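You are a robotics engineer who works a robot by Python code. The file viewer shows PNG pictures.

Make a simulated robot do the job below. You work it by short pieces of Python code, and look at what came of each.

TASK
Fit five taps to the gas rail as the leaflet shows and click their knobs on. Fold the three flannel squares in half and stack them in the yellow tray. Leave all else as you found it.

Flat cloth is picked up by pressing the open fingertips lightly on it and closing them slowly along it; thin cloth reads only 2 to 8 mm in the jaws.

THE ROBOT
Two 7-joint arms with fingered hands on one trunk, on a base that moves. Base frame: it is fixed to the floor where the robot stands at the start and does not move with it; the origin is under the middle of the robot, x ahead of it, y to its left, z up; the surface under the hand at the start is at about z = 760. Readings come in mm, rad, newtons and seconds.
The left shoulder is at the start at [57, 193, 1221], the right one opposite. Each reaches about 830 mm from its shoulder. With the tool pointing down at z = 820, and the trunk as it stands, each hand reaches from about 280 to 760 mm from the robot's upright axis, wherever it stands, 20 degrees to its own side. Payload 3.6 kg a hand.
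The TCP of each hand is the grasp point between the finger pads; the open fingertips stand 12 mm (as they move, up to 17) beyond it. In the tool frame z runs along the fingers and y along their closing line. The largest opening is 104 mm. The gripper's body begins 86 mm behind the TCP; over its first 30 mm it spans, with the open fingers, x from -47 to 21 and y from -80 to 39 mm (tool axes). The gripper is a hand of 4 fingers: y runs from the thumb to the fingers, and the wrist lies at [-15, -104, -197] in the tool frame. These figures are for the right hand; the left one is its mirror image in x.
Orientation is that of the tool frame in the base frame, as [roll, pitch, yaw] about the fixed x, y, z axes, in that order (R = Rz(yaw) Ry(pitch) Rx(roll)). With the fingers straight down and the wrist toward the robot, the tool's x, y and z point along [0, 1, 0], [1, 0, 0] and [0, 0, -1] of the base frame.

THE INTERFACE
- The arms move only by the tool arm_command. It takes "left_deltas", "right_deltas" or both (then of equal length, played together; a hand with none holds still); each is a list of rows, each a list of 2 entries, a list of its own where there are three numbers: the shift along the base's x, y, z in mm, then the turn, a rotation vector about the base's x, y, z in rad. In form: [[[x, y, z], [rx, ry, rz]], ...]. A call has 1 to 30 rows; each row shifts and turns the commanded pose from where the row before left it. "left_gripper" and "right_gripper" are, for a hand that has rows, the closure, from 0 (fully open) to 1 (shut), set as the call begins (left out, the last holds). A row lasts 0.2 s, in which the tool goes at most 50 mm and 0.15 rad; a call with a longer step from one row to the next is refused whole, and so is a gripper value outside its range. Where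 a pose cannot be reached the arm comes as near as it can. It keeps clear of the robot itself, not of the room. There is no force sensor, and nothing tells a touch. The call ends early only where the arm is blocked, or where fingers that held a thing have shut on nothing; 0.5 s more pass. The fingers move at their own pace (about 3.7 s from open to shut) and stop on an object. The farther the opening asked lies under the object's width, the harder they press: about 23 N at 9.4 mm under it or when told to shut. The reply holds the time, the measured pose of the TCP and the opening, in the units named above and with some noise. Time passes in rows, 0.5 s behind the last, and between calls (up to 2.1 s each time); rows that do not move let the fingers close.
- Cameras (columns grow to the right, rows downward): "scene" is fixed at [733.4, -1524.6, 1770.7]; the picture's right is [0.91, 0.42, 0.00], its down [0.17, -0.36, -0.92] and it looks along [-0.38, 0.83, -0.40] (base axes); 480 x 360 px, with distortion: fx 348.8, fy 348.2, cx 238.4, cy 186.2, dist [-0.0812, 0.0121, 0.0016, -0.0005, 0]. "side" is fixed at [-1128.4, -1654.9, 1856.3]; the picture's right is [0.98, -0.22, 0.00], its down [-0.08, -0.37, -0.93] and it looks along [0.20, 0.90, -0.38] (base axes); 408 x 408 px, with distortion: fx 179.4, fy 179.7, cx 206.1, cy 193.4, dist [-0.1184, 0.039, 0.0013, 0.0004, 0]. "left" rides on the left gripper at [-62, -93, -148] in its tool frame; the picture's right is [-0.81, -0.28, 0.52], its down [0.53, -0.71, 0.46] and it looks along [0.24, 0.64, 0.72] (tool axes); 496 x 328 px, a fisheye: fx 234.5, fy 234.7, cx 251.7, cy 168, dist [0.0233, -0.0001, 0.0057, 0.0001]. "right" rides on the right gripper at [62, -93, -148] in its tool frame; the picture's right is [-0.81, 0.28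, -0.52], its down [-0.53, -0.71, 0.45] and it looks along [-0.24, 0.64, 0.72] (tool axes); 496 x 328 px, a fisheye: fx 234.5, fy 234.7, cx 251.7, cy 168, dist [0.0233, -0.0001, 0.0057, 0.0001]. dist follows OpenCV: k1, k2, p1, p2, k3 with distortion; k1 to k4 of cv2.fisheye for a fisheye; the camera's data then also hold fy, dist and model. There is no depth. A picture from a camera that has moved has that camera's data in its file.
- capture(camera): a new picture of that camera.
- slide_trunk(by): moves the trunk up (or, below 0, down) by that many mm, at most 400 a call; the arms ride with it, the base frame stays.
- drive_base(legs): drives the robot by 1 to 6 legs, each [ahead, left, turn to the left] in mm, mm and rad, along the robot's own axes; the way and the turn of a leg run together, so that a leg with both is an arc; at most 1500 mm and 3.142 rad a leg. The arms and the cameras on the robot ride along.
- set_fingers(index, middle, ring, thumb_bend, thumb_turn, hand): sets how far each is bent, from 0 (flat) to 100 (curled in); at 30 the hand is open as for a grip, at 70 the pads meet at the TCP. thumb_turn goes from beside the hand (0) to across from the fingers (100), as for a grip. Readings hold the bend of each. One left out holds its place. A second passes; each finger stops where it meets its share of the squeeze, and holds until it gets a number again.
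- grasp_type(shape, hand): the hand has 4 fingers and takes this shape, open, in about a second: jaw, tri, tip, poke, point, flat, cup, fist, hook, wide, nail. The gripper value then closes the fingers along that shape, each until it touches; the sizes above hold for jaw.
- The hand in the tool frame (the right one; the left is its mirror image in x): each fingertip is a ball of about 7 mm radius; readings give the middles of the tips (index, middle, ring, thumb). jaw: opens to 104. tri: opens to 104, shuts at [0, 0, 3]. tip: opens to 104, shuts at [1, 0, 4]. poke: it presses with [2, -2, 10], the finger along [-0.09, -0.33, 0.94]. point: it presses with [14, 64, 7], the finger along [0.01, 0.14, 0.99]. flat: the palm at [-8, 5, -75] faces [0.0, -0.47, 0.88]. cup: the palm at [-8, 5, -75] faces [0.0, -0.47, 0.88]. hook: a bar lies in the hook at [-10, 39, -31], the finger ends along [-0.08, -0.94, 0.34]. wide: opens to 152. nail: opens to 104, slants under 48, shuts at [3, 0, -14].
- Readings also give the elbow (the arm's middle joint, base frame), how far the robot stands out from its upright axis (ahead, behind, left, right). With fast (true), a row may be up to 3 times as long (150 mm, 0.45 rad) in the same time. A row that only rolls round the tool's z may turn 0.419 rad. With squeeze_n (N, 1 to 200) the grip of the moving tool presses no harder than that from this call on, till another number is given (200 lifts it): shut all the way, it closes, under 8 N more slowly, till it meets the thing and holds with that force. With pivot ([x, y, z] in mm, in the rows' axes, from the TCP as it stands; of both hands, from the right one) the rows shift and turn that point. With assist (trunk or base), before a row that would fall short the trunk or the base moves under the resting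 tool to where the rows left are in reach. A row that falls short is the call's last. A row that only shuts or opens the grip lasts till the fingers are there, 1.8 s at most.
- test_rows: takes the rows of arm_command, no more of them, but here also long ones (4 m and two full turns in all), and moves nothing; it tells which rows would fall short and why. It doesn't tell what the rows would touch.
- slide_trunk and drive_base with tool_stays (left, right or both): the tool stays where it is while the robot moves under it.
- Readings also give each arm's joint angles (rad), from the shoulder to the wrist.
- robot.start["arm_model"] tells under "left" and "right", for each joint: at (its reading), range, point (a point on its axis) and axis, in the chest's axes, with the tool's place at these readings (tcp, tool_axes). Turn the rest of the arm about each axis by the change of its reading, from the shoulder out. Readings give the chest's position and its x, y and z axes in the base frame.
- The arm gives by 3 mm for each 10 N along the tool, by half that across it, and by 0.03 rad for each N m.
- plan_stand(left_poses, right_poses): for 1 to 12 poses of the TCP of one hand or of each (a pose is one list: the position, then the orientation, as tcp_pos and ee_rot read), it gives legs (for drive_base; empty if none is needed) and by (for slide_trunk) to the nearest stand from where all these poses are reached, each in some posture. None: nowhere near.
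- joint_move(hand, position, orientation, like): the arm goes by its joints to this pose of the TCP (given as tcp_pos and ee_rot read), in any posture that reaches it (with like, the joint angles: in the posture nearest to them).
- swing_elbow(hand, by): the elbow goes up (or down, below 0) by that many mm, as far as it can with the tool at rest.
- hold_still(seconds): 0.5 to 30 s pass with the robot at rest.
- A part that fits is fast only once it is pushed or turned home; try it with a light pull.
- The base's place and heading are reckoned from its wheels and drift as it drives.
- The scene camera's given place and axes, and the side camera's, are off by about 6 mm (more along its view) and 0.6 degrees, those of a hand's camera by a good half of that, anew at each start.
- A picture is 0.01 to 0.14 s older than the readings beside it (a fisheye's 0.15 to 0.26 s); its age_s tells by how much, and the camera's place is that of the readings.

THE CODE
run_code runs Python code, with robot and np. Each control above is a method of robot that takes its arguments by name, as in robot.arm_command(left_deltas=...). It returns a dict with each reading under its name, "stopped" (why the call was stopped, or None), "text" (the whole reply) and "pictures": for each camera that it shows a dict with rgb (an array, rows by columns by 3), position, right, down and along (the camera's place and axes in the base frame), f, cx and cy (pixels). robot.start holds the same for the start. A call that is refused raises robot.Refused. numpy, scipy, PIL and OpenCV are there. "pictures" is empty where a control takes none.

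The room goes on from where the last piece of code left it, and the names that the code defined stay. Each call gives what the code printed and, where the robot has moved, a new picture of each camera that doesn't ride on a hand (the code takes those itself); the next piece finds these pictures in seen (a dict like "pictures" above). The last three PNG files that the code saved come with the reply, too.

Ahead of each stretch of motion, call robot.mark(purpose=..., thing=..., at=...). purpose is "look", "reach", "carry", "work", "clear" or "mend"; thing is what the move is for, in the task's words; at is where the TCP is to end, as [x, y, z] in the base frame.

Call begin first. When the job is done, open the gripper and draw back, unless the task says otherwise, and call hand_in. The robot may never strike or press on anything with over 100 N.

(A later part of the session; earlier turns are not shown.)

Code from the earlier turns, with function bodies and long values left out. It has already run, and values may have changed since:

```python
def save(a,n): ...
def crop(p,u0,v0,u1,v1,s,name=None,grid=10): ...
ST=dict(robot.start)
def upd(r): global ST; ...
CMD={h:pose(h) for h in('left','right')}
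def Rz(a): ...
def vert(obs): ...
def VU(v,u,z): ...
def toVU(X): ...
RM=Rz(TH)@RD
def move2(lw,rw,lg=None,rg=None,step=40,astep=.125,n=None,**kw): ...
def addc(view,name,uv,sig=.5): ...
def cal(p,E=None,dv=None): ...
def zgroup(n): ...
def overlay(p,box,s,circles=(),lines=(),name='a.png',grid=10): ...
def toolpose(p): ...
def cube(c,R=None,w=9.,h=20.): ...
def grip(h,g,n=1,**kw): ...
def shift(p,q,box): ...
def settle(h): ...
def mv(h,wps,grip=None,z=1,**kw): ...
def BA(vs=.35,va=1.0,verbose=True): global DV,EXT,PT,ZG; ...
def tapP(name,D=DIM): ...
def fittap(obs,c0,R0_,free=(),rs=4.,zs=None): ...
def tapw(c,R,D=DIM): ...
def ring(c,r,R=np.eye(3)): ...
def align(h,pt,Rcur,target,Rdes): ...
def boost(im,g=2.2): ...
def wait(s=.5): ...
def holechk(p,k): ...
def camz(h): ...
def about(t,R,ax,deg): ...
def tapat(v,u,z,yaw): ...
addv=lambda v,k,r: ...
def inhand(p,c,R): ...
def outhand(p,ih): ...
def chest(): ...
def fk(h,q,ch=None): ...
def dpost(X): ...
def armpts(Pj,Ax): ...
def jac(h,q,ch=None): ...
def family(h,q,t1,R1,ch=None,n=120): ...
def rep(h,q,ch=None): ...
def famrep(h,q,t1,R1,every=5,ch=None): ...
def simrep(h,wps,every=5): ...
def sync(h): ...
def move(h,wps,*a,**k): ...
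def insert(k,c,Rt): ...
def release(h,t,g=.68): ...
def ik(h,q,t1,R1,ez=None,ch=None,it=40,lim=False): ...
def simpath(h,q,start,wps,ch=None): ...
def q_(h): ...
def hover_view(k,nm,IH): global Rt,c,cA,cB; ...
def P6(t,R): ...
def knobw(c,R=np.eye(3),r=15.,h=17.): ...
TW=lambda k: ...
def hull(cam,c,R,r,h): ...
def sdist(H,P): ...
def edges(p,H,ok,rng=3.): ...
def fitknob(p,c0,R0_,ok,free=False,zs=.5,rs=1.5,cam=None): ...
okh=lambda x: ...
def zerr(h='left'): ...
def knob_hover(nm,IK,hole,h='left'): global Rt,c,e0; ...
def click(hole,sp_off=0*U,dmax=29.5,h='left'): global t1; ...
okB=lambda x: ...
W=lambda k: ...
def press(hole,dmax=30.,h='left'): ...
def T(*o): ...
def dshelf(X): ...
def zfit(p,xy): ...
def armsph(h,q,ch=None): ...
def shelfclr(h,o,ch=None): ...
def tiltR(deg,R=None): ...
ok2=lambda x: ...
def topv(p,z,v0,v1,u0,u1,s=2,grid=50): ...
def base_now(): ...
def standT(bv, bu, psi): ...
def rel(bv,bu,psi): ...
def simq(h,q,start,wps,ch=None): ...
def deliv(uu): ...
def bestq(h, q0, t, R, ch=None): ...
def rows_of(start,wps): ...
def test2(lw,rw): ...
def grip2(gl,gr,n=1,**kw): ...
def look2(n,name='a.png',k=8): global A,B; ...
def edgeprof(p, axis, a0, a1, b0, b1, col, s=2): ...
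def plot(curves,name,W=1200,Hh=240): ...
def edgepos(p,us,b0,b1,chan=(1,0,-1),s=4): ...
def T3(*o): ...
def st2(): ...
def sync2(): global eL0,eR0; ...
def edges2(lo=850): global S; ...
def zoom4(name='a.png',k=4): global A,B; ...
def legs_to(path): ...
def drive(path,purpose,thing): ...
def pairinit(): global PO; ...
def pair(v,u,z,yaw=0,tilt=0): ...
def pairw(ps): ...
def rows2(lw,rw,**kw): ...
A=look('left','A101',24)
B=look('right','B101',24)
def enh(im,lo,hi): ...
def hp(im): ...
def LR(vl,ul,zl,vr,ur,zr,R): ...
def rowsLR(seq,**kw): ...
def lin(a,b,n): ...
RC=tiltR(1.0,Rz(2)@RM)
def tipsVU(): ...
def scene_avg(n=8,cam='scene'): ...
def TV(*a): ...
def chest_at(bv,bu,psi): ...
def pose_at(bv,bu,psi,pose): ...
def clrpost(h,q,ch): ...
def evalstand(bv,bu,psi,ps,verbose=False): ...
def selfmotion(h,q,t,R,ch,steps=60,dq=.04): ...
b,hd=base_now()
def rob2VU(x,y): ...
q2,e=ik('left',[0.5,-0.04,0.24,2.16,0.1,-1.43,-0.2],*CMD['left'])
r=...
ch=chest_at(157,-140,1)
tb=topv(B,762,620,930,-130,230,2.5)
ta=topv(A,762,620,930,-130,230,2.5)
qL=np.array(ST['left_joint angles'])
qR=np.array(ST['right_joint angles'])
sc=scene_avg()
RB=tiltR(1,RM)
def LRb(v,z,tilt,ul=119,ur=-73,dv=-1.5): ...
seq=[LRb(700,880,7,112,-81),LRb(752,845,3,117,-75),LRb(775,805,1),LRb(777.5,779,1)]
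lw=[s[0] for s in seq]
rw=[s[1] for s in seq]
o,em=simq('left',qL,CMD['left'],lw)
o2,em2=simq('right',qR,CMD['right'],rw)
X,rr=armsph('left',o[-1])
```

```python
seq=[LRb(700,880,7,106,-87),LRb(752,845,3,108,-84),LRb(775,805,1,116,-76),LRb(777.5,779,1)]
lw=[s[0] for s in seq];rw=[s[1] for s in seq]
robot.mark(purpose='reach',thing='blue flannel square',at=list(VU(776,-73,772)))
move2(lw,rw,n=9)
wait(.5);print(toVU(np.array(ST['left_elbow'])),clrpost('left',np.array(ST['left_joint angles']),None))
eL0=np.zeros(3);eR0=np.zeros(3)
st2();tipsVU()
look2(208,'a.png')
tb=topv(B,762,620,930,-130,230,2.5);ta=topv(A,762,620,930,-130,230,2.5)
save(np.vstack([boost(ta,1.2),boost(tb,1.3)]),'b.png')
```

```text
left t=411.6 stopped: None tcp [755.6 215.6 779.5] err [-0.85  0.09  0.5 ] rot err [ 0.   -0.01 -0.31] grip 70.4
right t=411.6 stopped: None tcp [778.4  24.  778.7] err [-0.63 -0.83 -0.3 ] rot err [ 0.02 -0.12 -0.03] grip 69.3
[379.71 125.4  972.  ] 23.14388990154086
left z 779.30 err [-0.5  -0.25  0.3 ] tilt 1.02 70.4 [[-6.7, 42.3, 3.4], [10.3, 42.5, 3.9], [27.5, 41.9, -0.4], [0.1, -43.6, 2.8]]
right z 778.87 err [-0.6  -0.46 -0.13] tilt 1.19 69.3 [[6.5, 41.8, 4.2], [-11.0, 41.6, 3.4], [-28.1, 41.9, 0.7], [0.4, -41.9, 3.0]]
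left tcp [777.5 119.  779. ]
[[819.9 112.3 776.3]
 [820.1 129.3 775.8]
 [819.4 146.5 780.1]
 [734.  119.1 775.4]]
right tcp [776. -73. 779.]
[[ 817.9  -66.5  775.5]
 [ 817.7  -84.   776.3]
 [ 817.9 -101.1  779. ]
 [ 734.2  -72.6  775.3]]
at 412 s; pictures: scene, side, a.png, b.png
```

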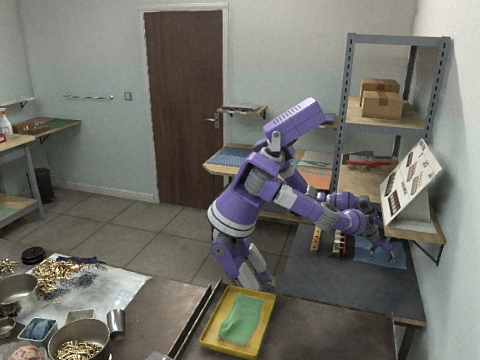

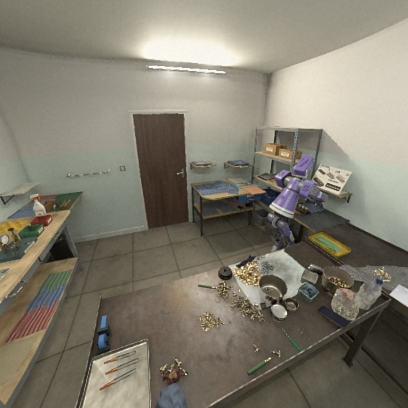

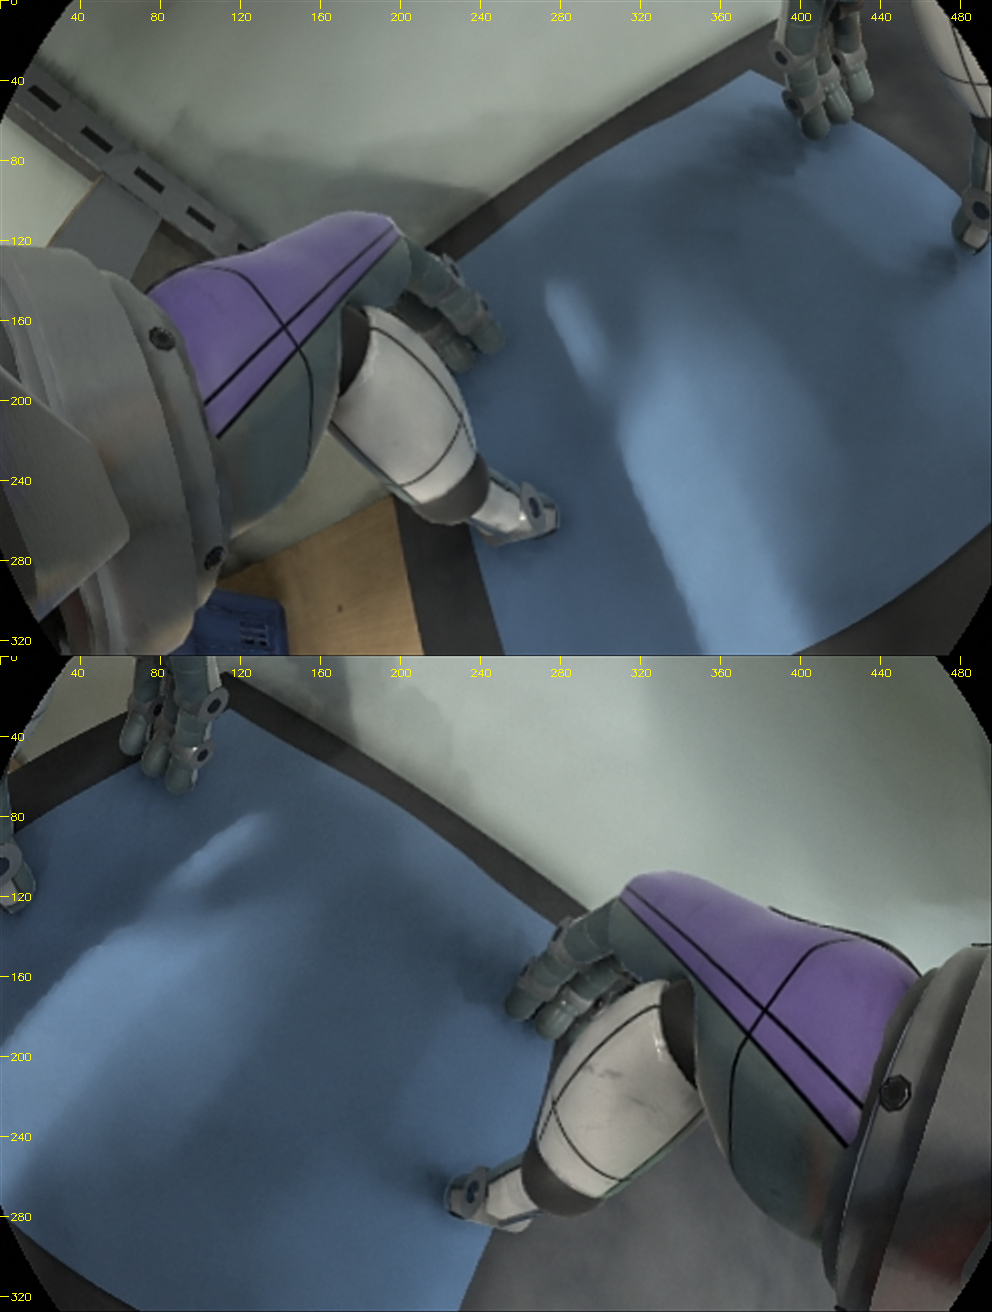

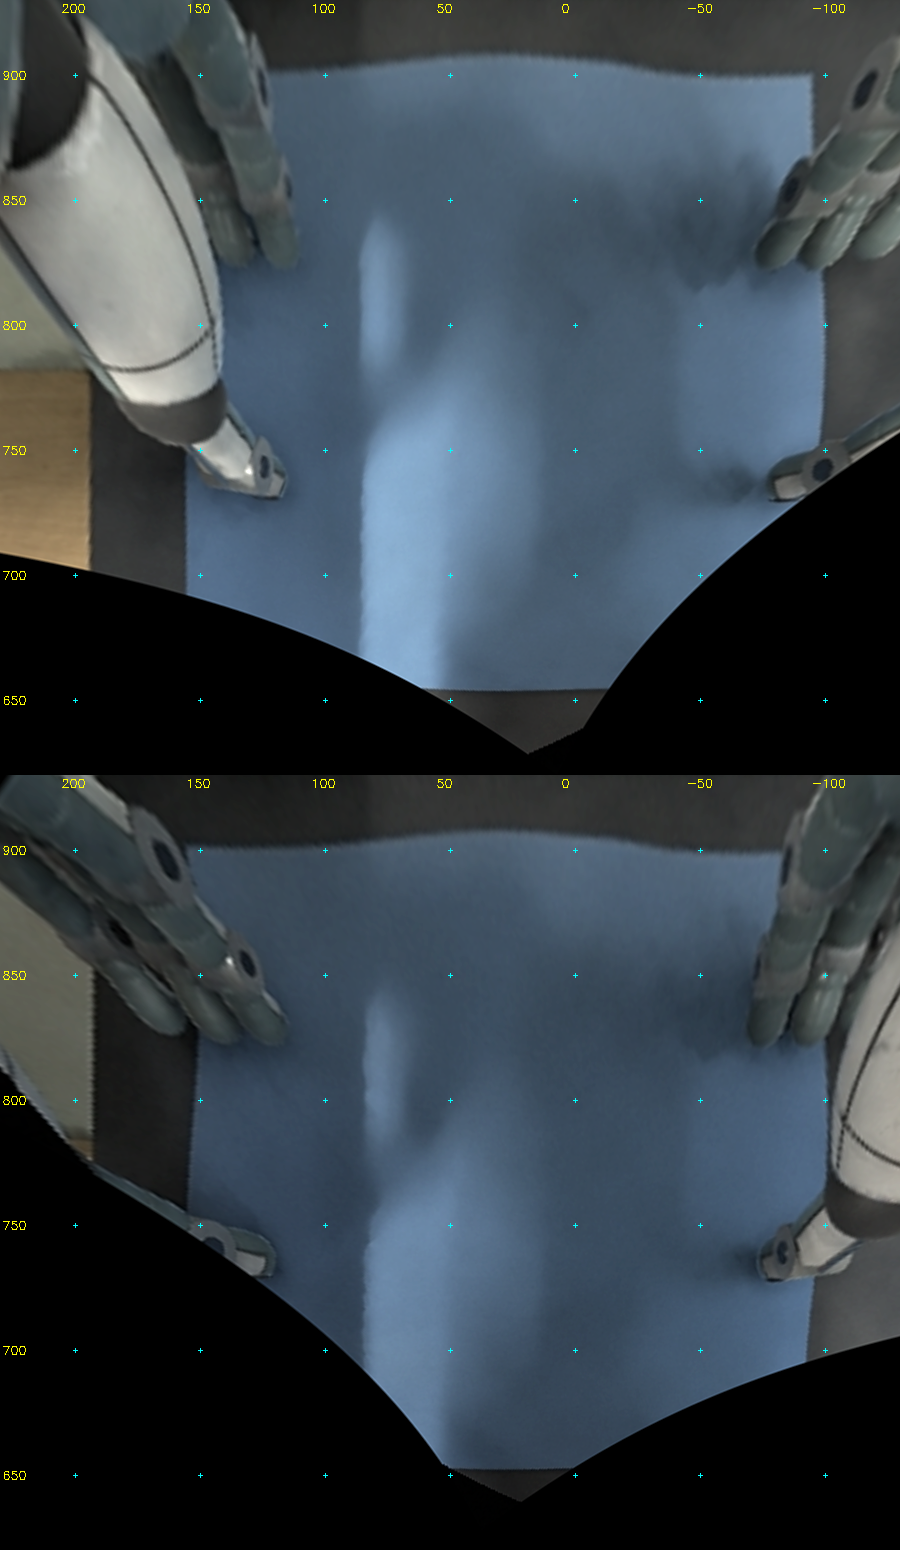

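```python
def zerr(h):
    p=robot.capture(camera=h)['pictures'][h];p['h']=h;t,R=toolpose(p);return t[2],t[2]-CMD[h][0][2],np.degrees(np.arcsin(R[2,1]))
def setz(zl,zr):
    rows2([(np.r_[CMD['left'][0][:2],zl],CMD['left'][1])],[(np.r_[CMD['right'][0][:2],zr],CMD['right'][1])]);wait(.5)
    print(np.round(zerr('left'),2),np.round(zerr('right'),2),toVU(np.array(ST['left_elbow'])).round())
setz(772,772)
```

```text
stopped None 412.7
[772.23   0.23   0.98] [772.62   0.62   1.1 ] [381. 124. 973.]
at 413 s; pictures: scene, side
```

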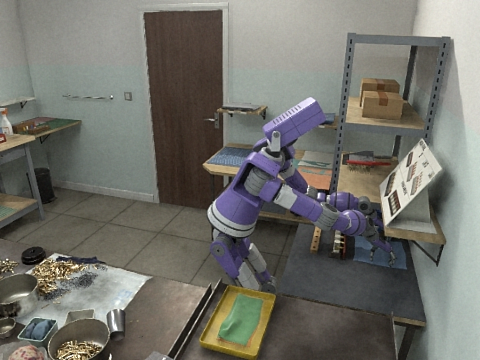

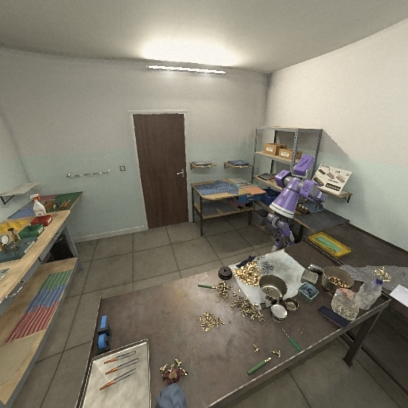

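```python
setz(771.0,771.8)
zoom4()
```

```text
stopped None 413.8
[771.56   0.56   1.04] [772.65   0.85   1.11] [380. 124. 972.]
at 414 s; pictures: scene, side, a.png
```

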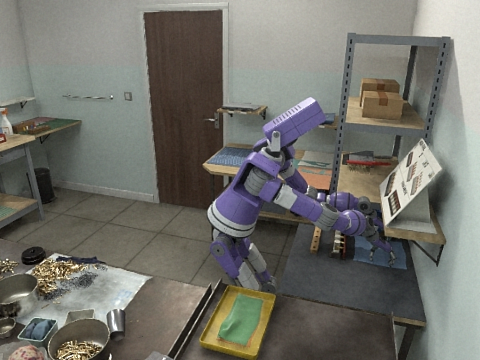

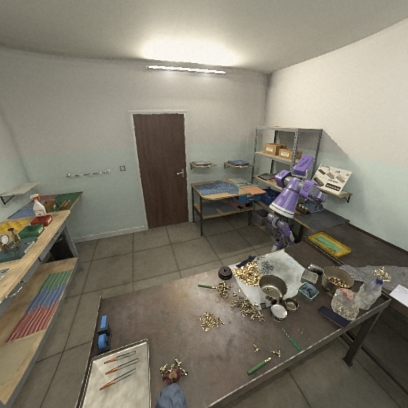

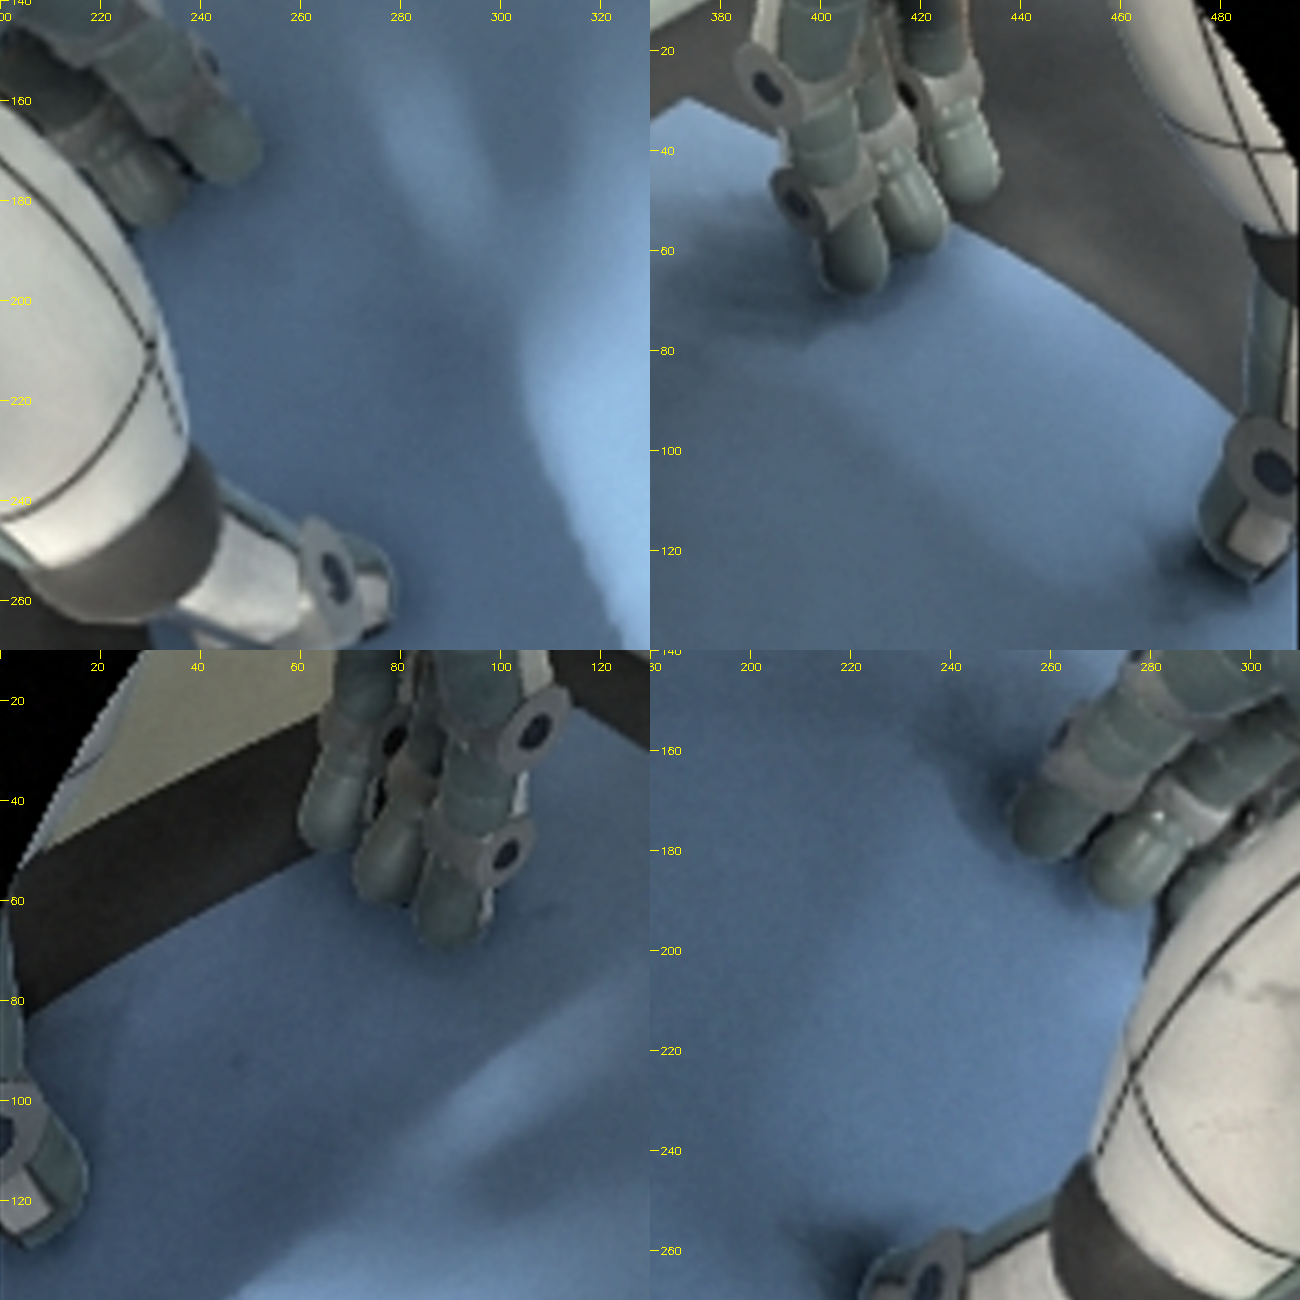

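```python
setz(770.4,771.7)
robot.mark(purpose='work',thing='blue flannel square',at=list(VU(776,-73,772)))
upd(robot.set_fingers(index=53,middle=53,ring=53,thumb_bend=53,hand='left'))
upd(robot.set_fingers(index=53,middle=53,ring=53,thumb_bend=53,hand='right'))
wait(.5);st2();print(ST['left_bend'],ST['right_bend'])
look2(209,'a.png')
tb=topv(B,762,620,930,-130,230,2.5);ta=topv(A,762,620,930,-130,230,2.5)
save(np.vstack([boost(ta,1.2),boost(tb,1.3)]),'b.png')
```

```text
stopped None 414.9
[771.9    1.5    0.88] [772.51   0.81   1.04] [381. 124. 973.]
left z 772.16 err [-1.3  -0.09  1.76] tilt 0.73 49.7 [[-6.6, 29.5, 3.9], [10.2, 30.1, 3.6], [28.0, 30.0, -0.1], [-1.2, -35.3, 3.1]]
right z 772.76 err [-1.4   0.38  1.06] tilt 0.94 48.9 [[6.0, 29.4, 4.0], [-11.3, 29.7, 4.0], [-27.0, 30.3, 0.3], [2.5, -35.3, 2.5]]
[53.0, 53.0, 53.0, 49.0, 99.0] [53.0, 53.0, 53.0, 50.0, 99.0]
at 418 s; pictures: scene, side, a.png, b.png
```

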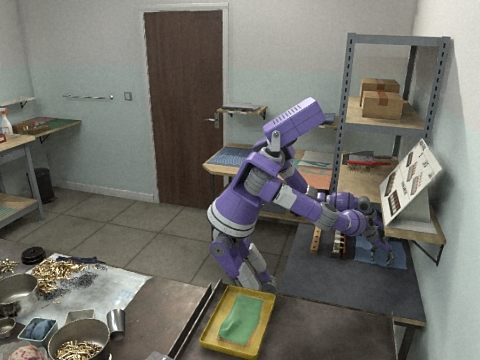

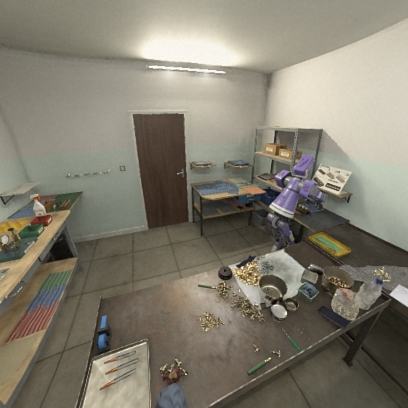

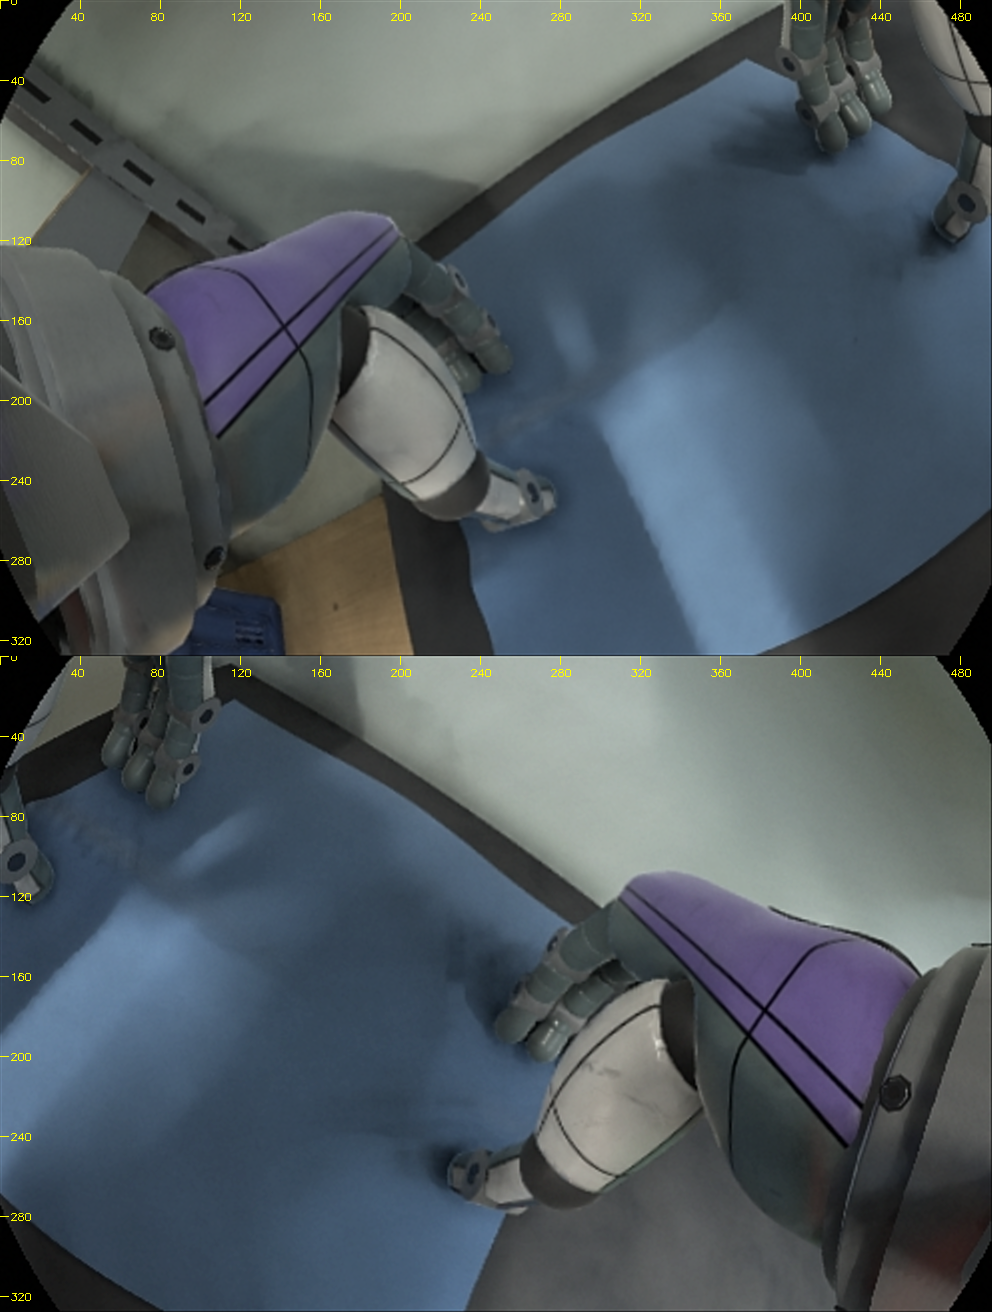

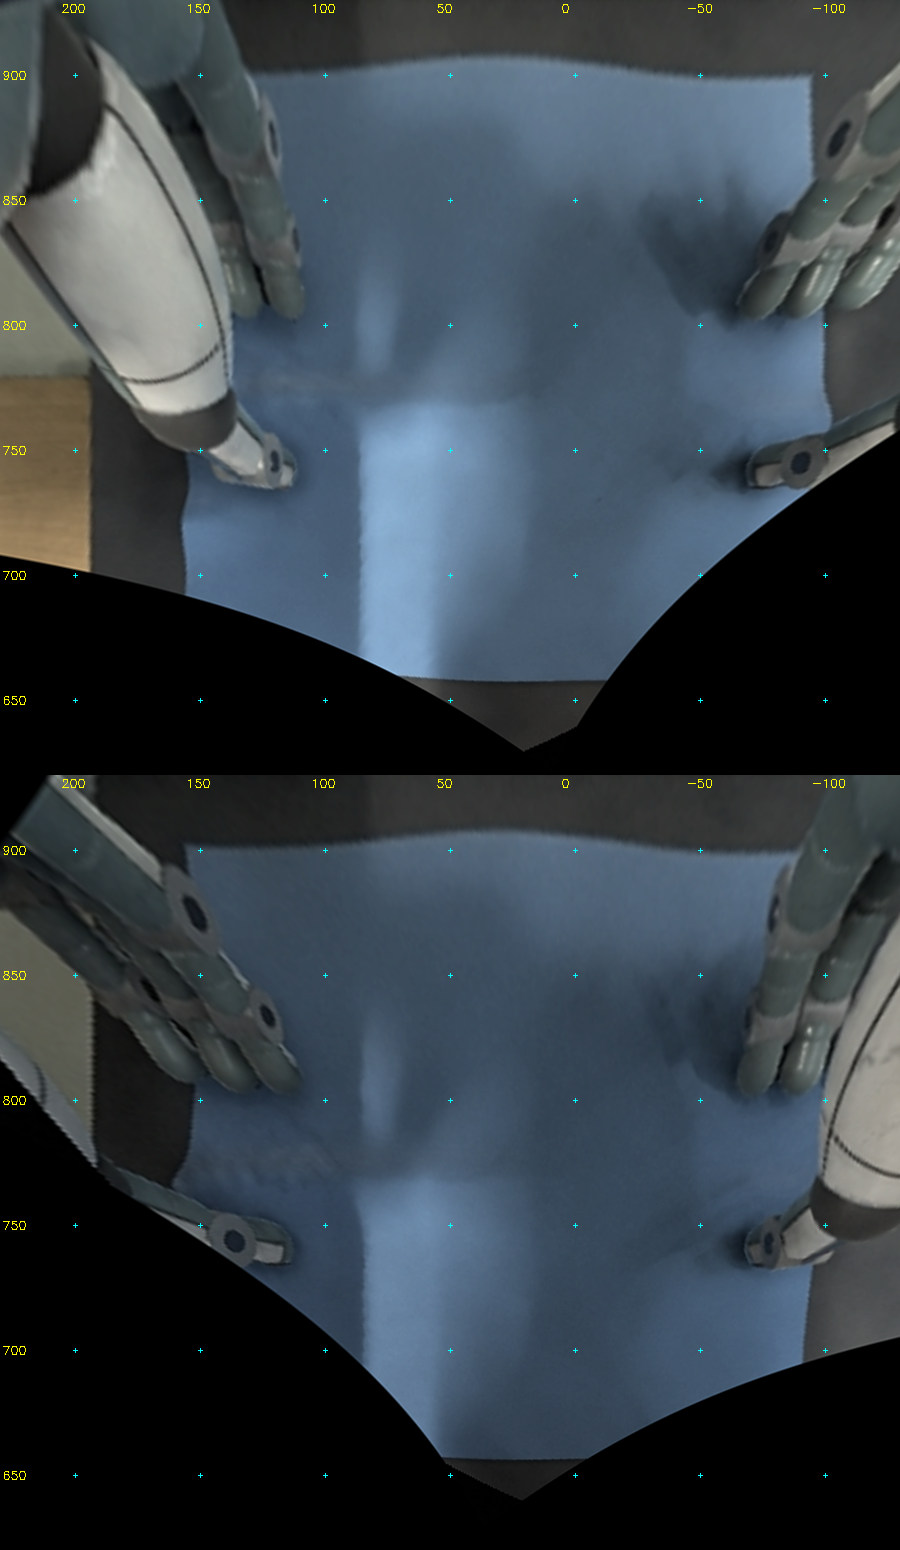

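```python
robot.mark(purpose='mend',thing='blue flannel square',at=list(VU(776,-73,771)))
upd(robot.set_fingers(index=43,middle=43,ring=43,hand='left'))
upd(robot.set_fingers(index=43,middle=43,ring=43,hand='right'))
R_=tiltR(-.3,RM)
rows2([(VU(777.5,119,770.5),R_)],[(VU(776,-73,771.3),R_)]);wait(.5)
st2();print(ST['left_bend'],ST['right_bend'],toVU(np.array(ST['left_elbow'])).round())
zoom4()
```

```text
stopped None 421.0
left z 772.36 err [-0.08 -0.2   1.86] tilt 0.07 57.8 [[-5.7, 41.8, 4.5], [10.9, 41.0, 3.0], [26.9, 42.6, 0.0], [-2.3, -31.2, 3.4]]
right z 772.54 err [-0.49  0.46  1.24] tilt -0.06 57.1 [[6.0, 42.3, 4.2], [-11.3, 40.9, 3.5], [-28.1, 42.4, 0.3], [2.7, -29.0, 2.6]]
[43.0, 44.0, 43.0, 50.0, 99.0] [43.0, 44.0, 43.0, 50.0, 99.0] [384. 124. 975.]
at 422 s; pictures: scene, side, a.png
```

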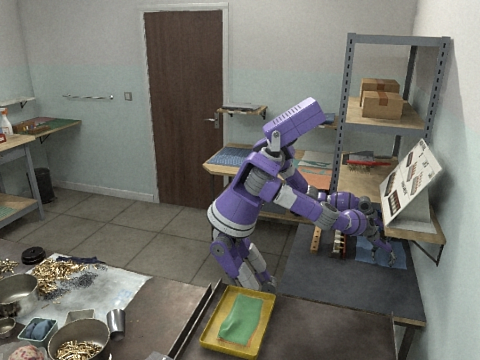

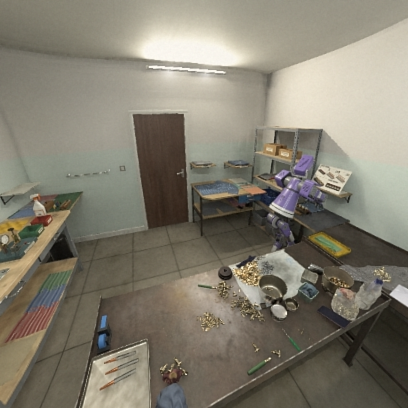

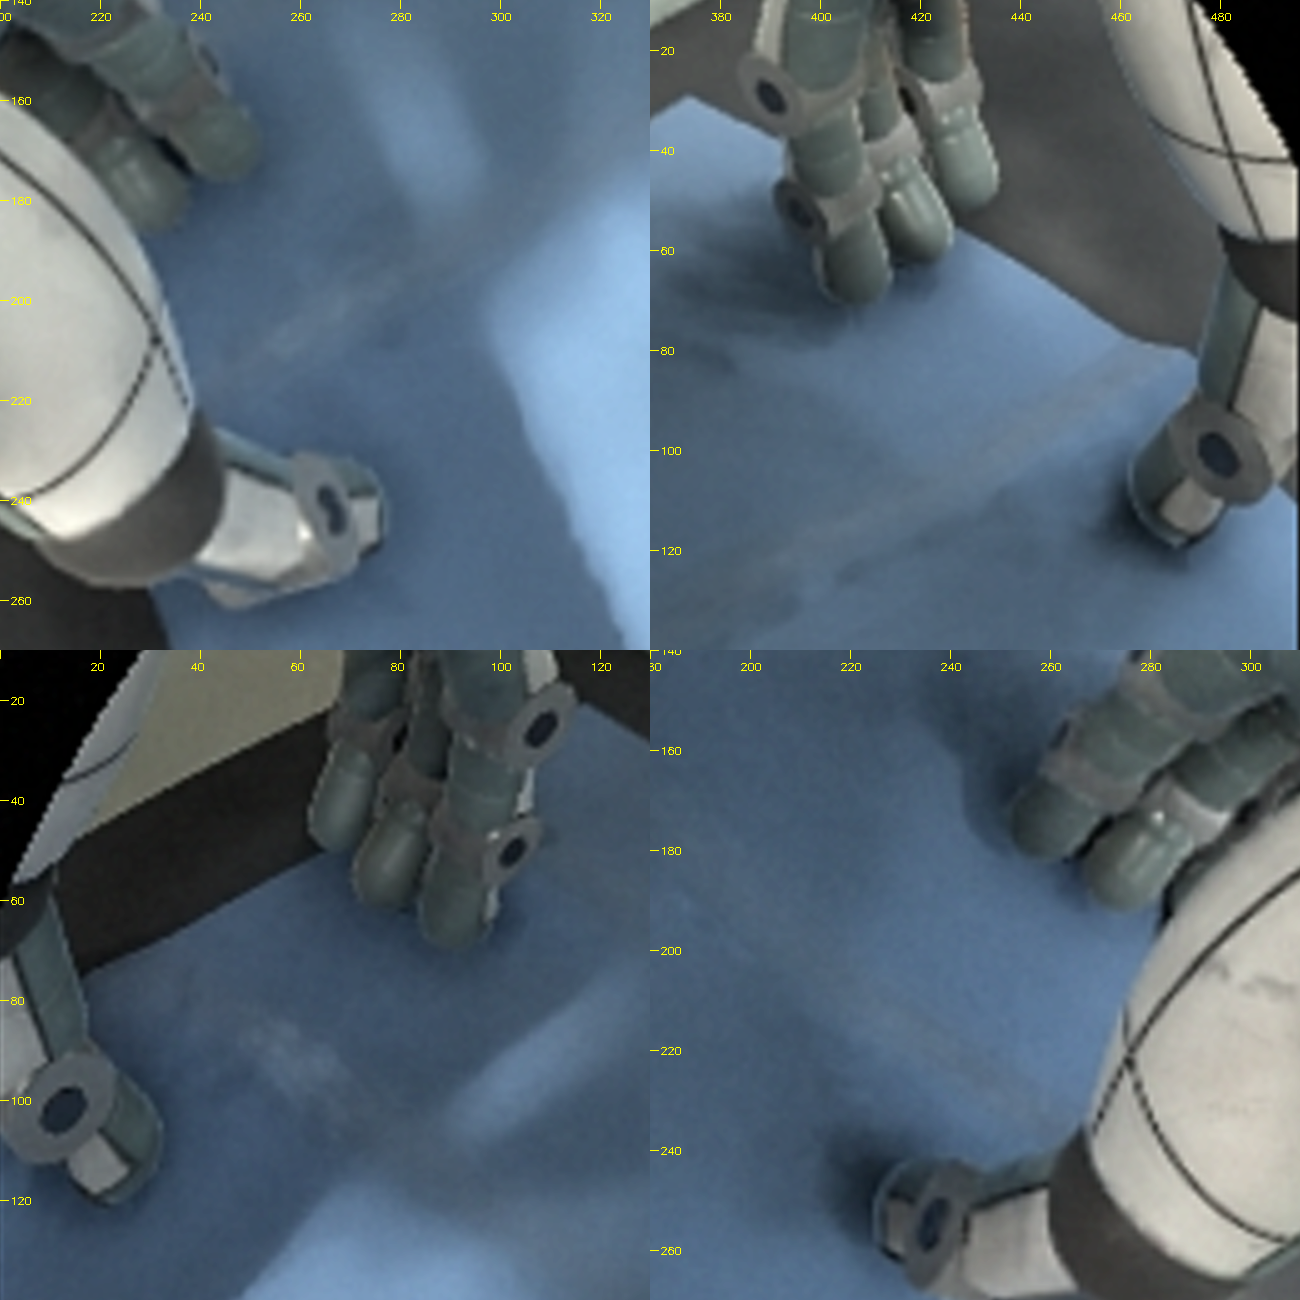

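```python
robot.mark(purpose='work',thing='blue flannel square',at=list(VU(776,-73,771.5)))
rows2([(VU(777.5,119,771.1),R_)],[(VU(776,-73,771.4),R_)])
upd(robot.set_fingers(index=59,middle=59,ring=59,hand='left'))
upd(robot.set_fingers(index=59,middle=59,ring=59,hand='right'))
wait(.5);st2();print(ST['left_bend'],ST['right_bend'])
zoom4()
tb=topv(B,762,620,930,-130,230,2.5);ta=topv(A,762,620,930,-130,230,2.5)
save(np.vstack([boost(ta,1.2),boost(tb,1.3)]),'b.png')
```

```text
stopped None 421.8
left z 772.87 err [ 0.78 -0.44  1.77] tilt 0.17 37.1 [[-5.6, 22.3, 3.5], [10.1, 28.9, 4.9], [27.1, 21.5, 0.1], [-3.4, -30.3, 3.7]]
right z 772.98 err [ 1.19 -0.01  1.58] tilt 0.07 37.1 [[5.8, 21.6, 5.0], [-10.7, 37.2, 4.3], [-27.9, 21.3, 0.4], [2.3, -29.5, 3.0]]
[59.0, 53.0, 59.0, 54.0, 99.0] [58.0, 46.0, 59.0, 53.0, 99.0]
at 425 s; pictures: scene, side, a.png, b.png
```

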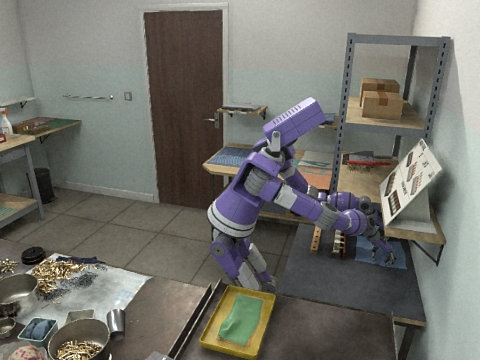

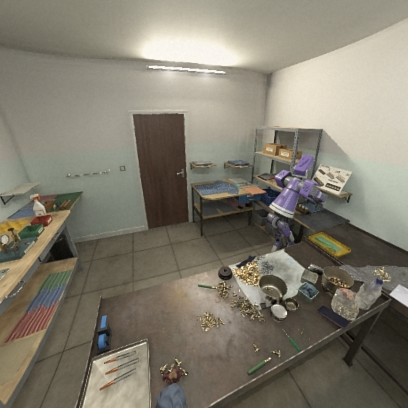

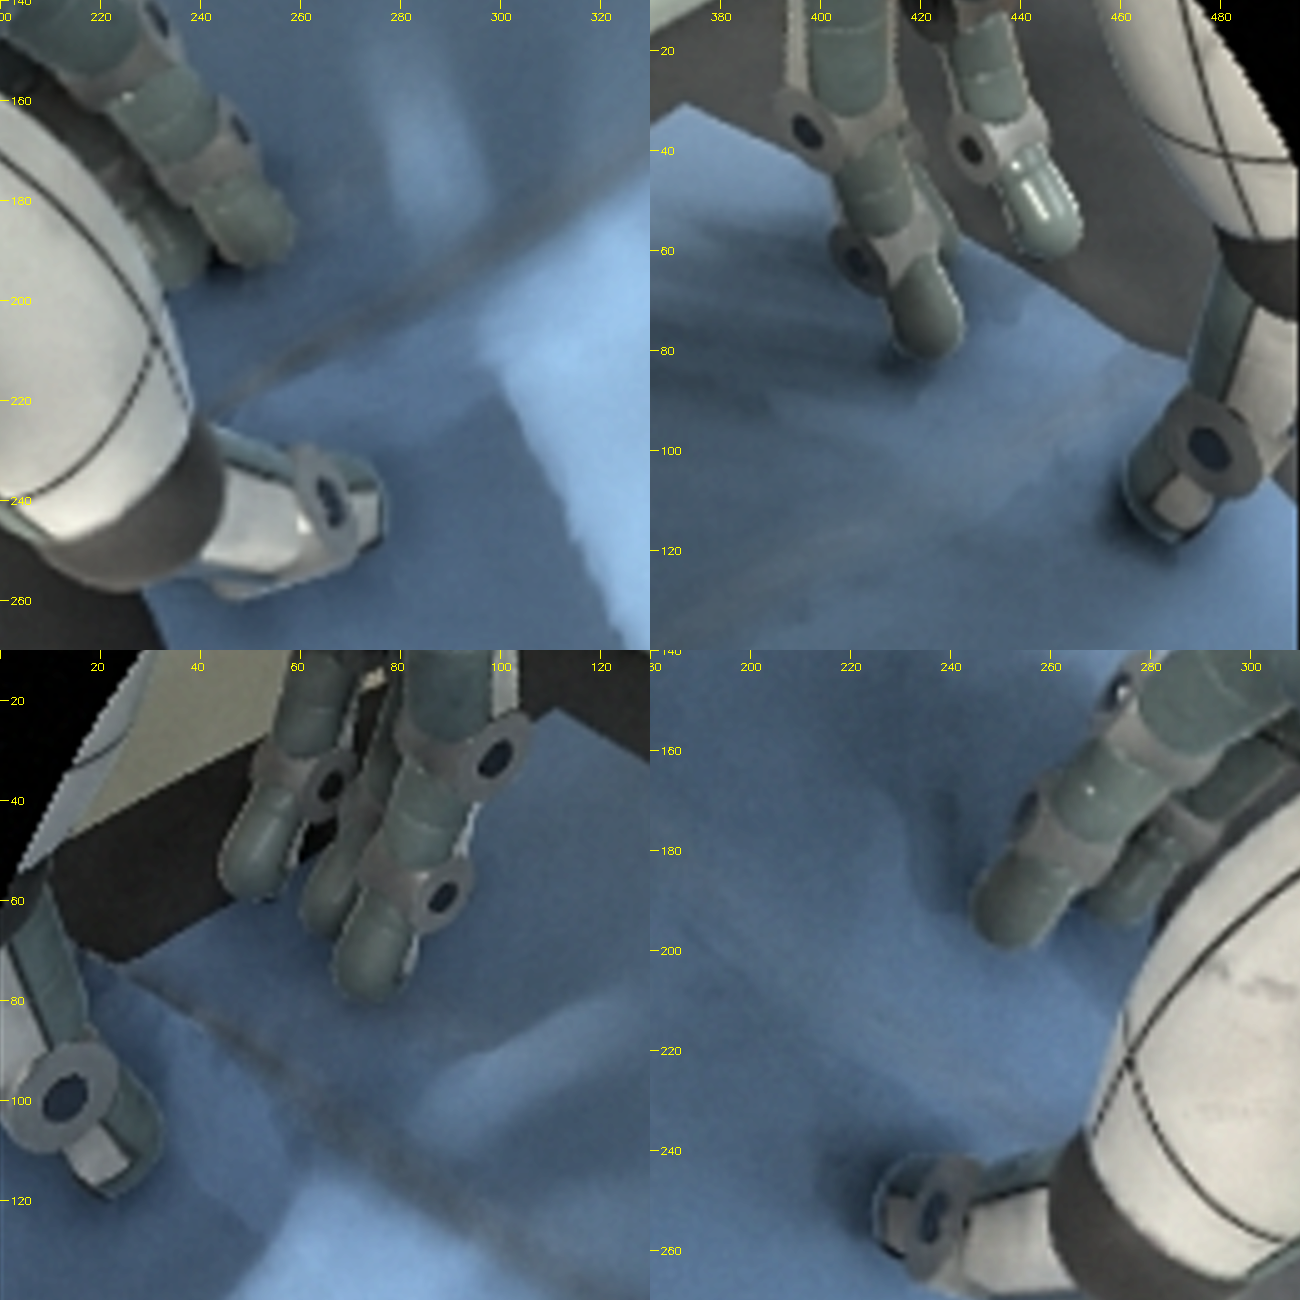

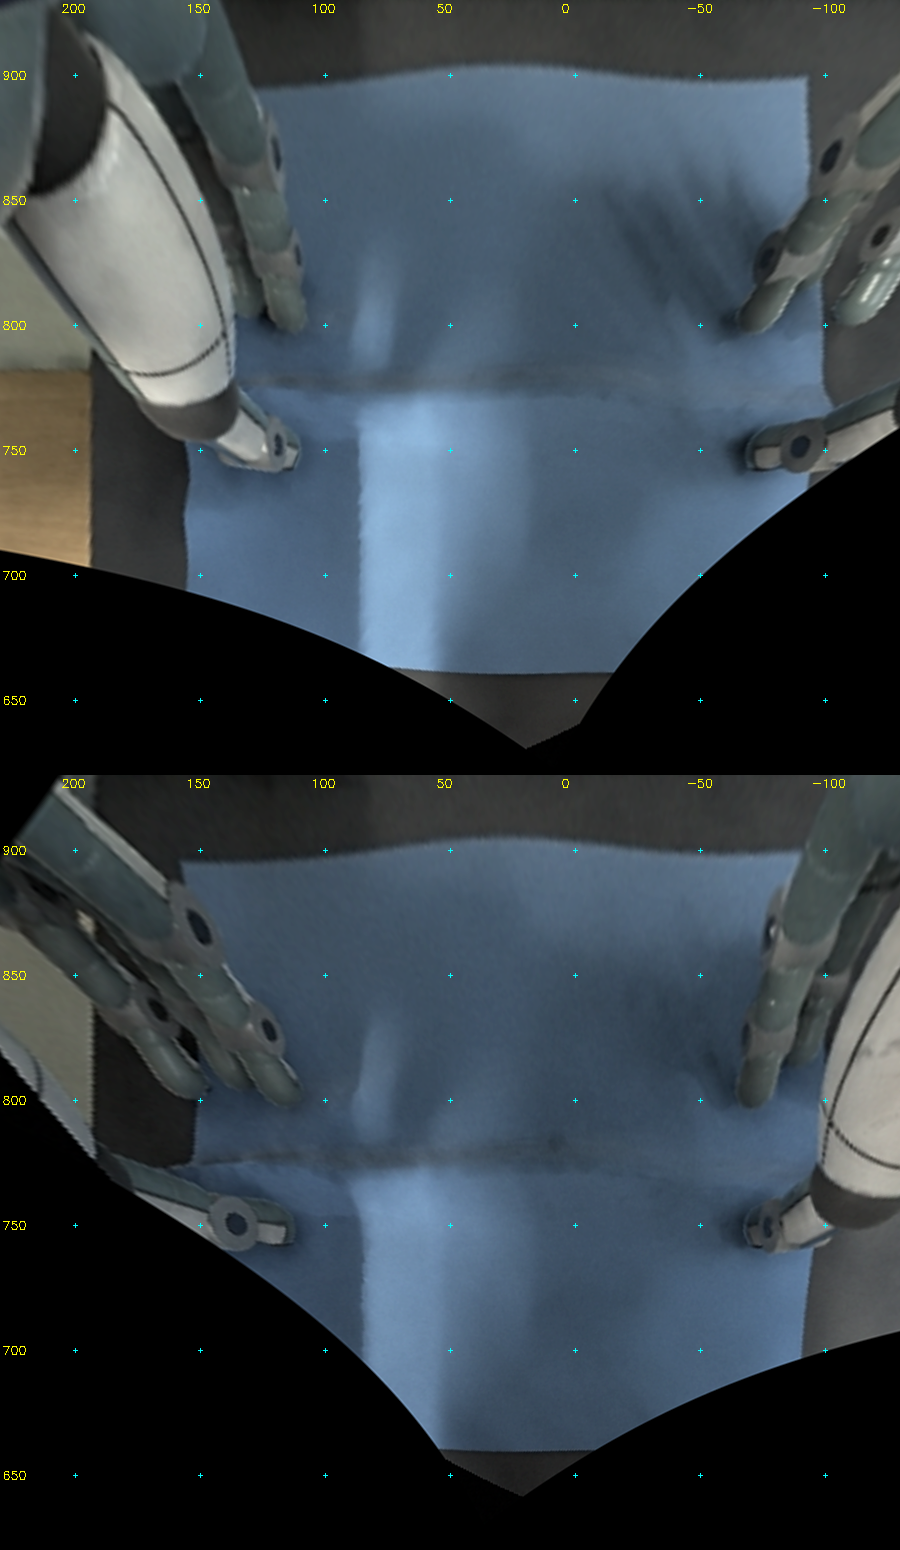

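```python
rows2([(VU(777.5,119,771.9),R_)],[(VU(776,-73,772.1),R_)],squeeze_n=20)
upd(robot.set_fingers(index=61,middle=61,hand='left'))
upd(robot.set_fingers(middle=58,hand='right'))
wait(.5);st2();print(ST['left_bend'],ST['right_bend'])
zoom4()
tb=topv(B,762,620,930,-130,230,2.5);ta=topv(A,762,620,930,-130,230,2.5)
save(np.vstack([boost(ta,1.2),boost(tb,1.3)]),'b.png')
```

```text
stopped None 425.9
left z 772.49 err [-0.1  -0.64  0.59] tilt -0.11 34.2 [[-5.8, 19.2, 4.2], [11.8, 20.1, 4.1], [27.1, 21.5, 0.1], [-3.4, -30.3, 3.7]]
right z 772.73 err [-0.22  0.07  0.63] tilt -0.32 37.0 [[5.8, 21.6, 5.0], [-11.0, 23.8, 4.2], [-27.9, 21.3, 0.4], [2.3, -29.5, 3.0]]
[61.0, 60.0, 59.0, 55.0, 99.0] [58.0, 57.0, 59.0, 55.0, 99.0]
at 428 s; pictures: scene, side, a.png, b.png
```

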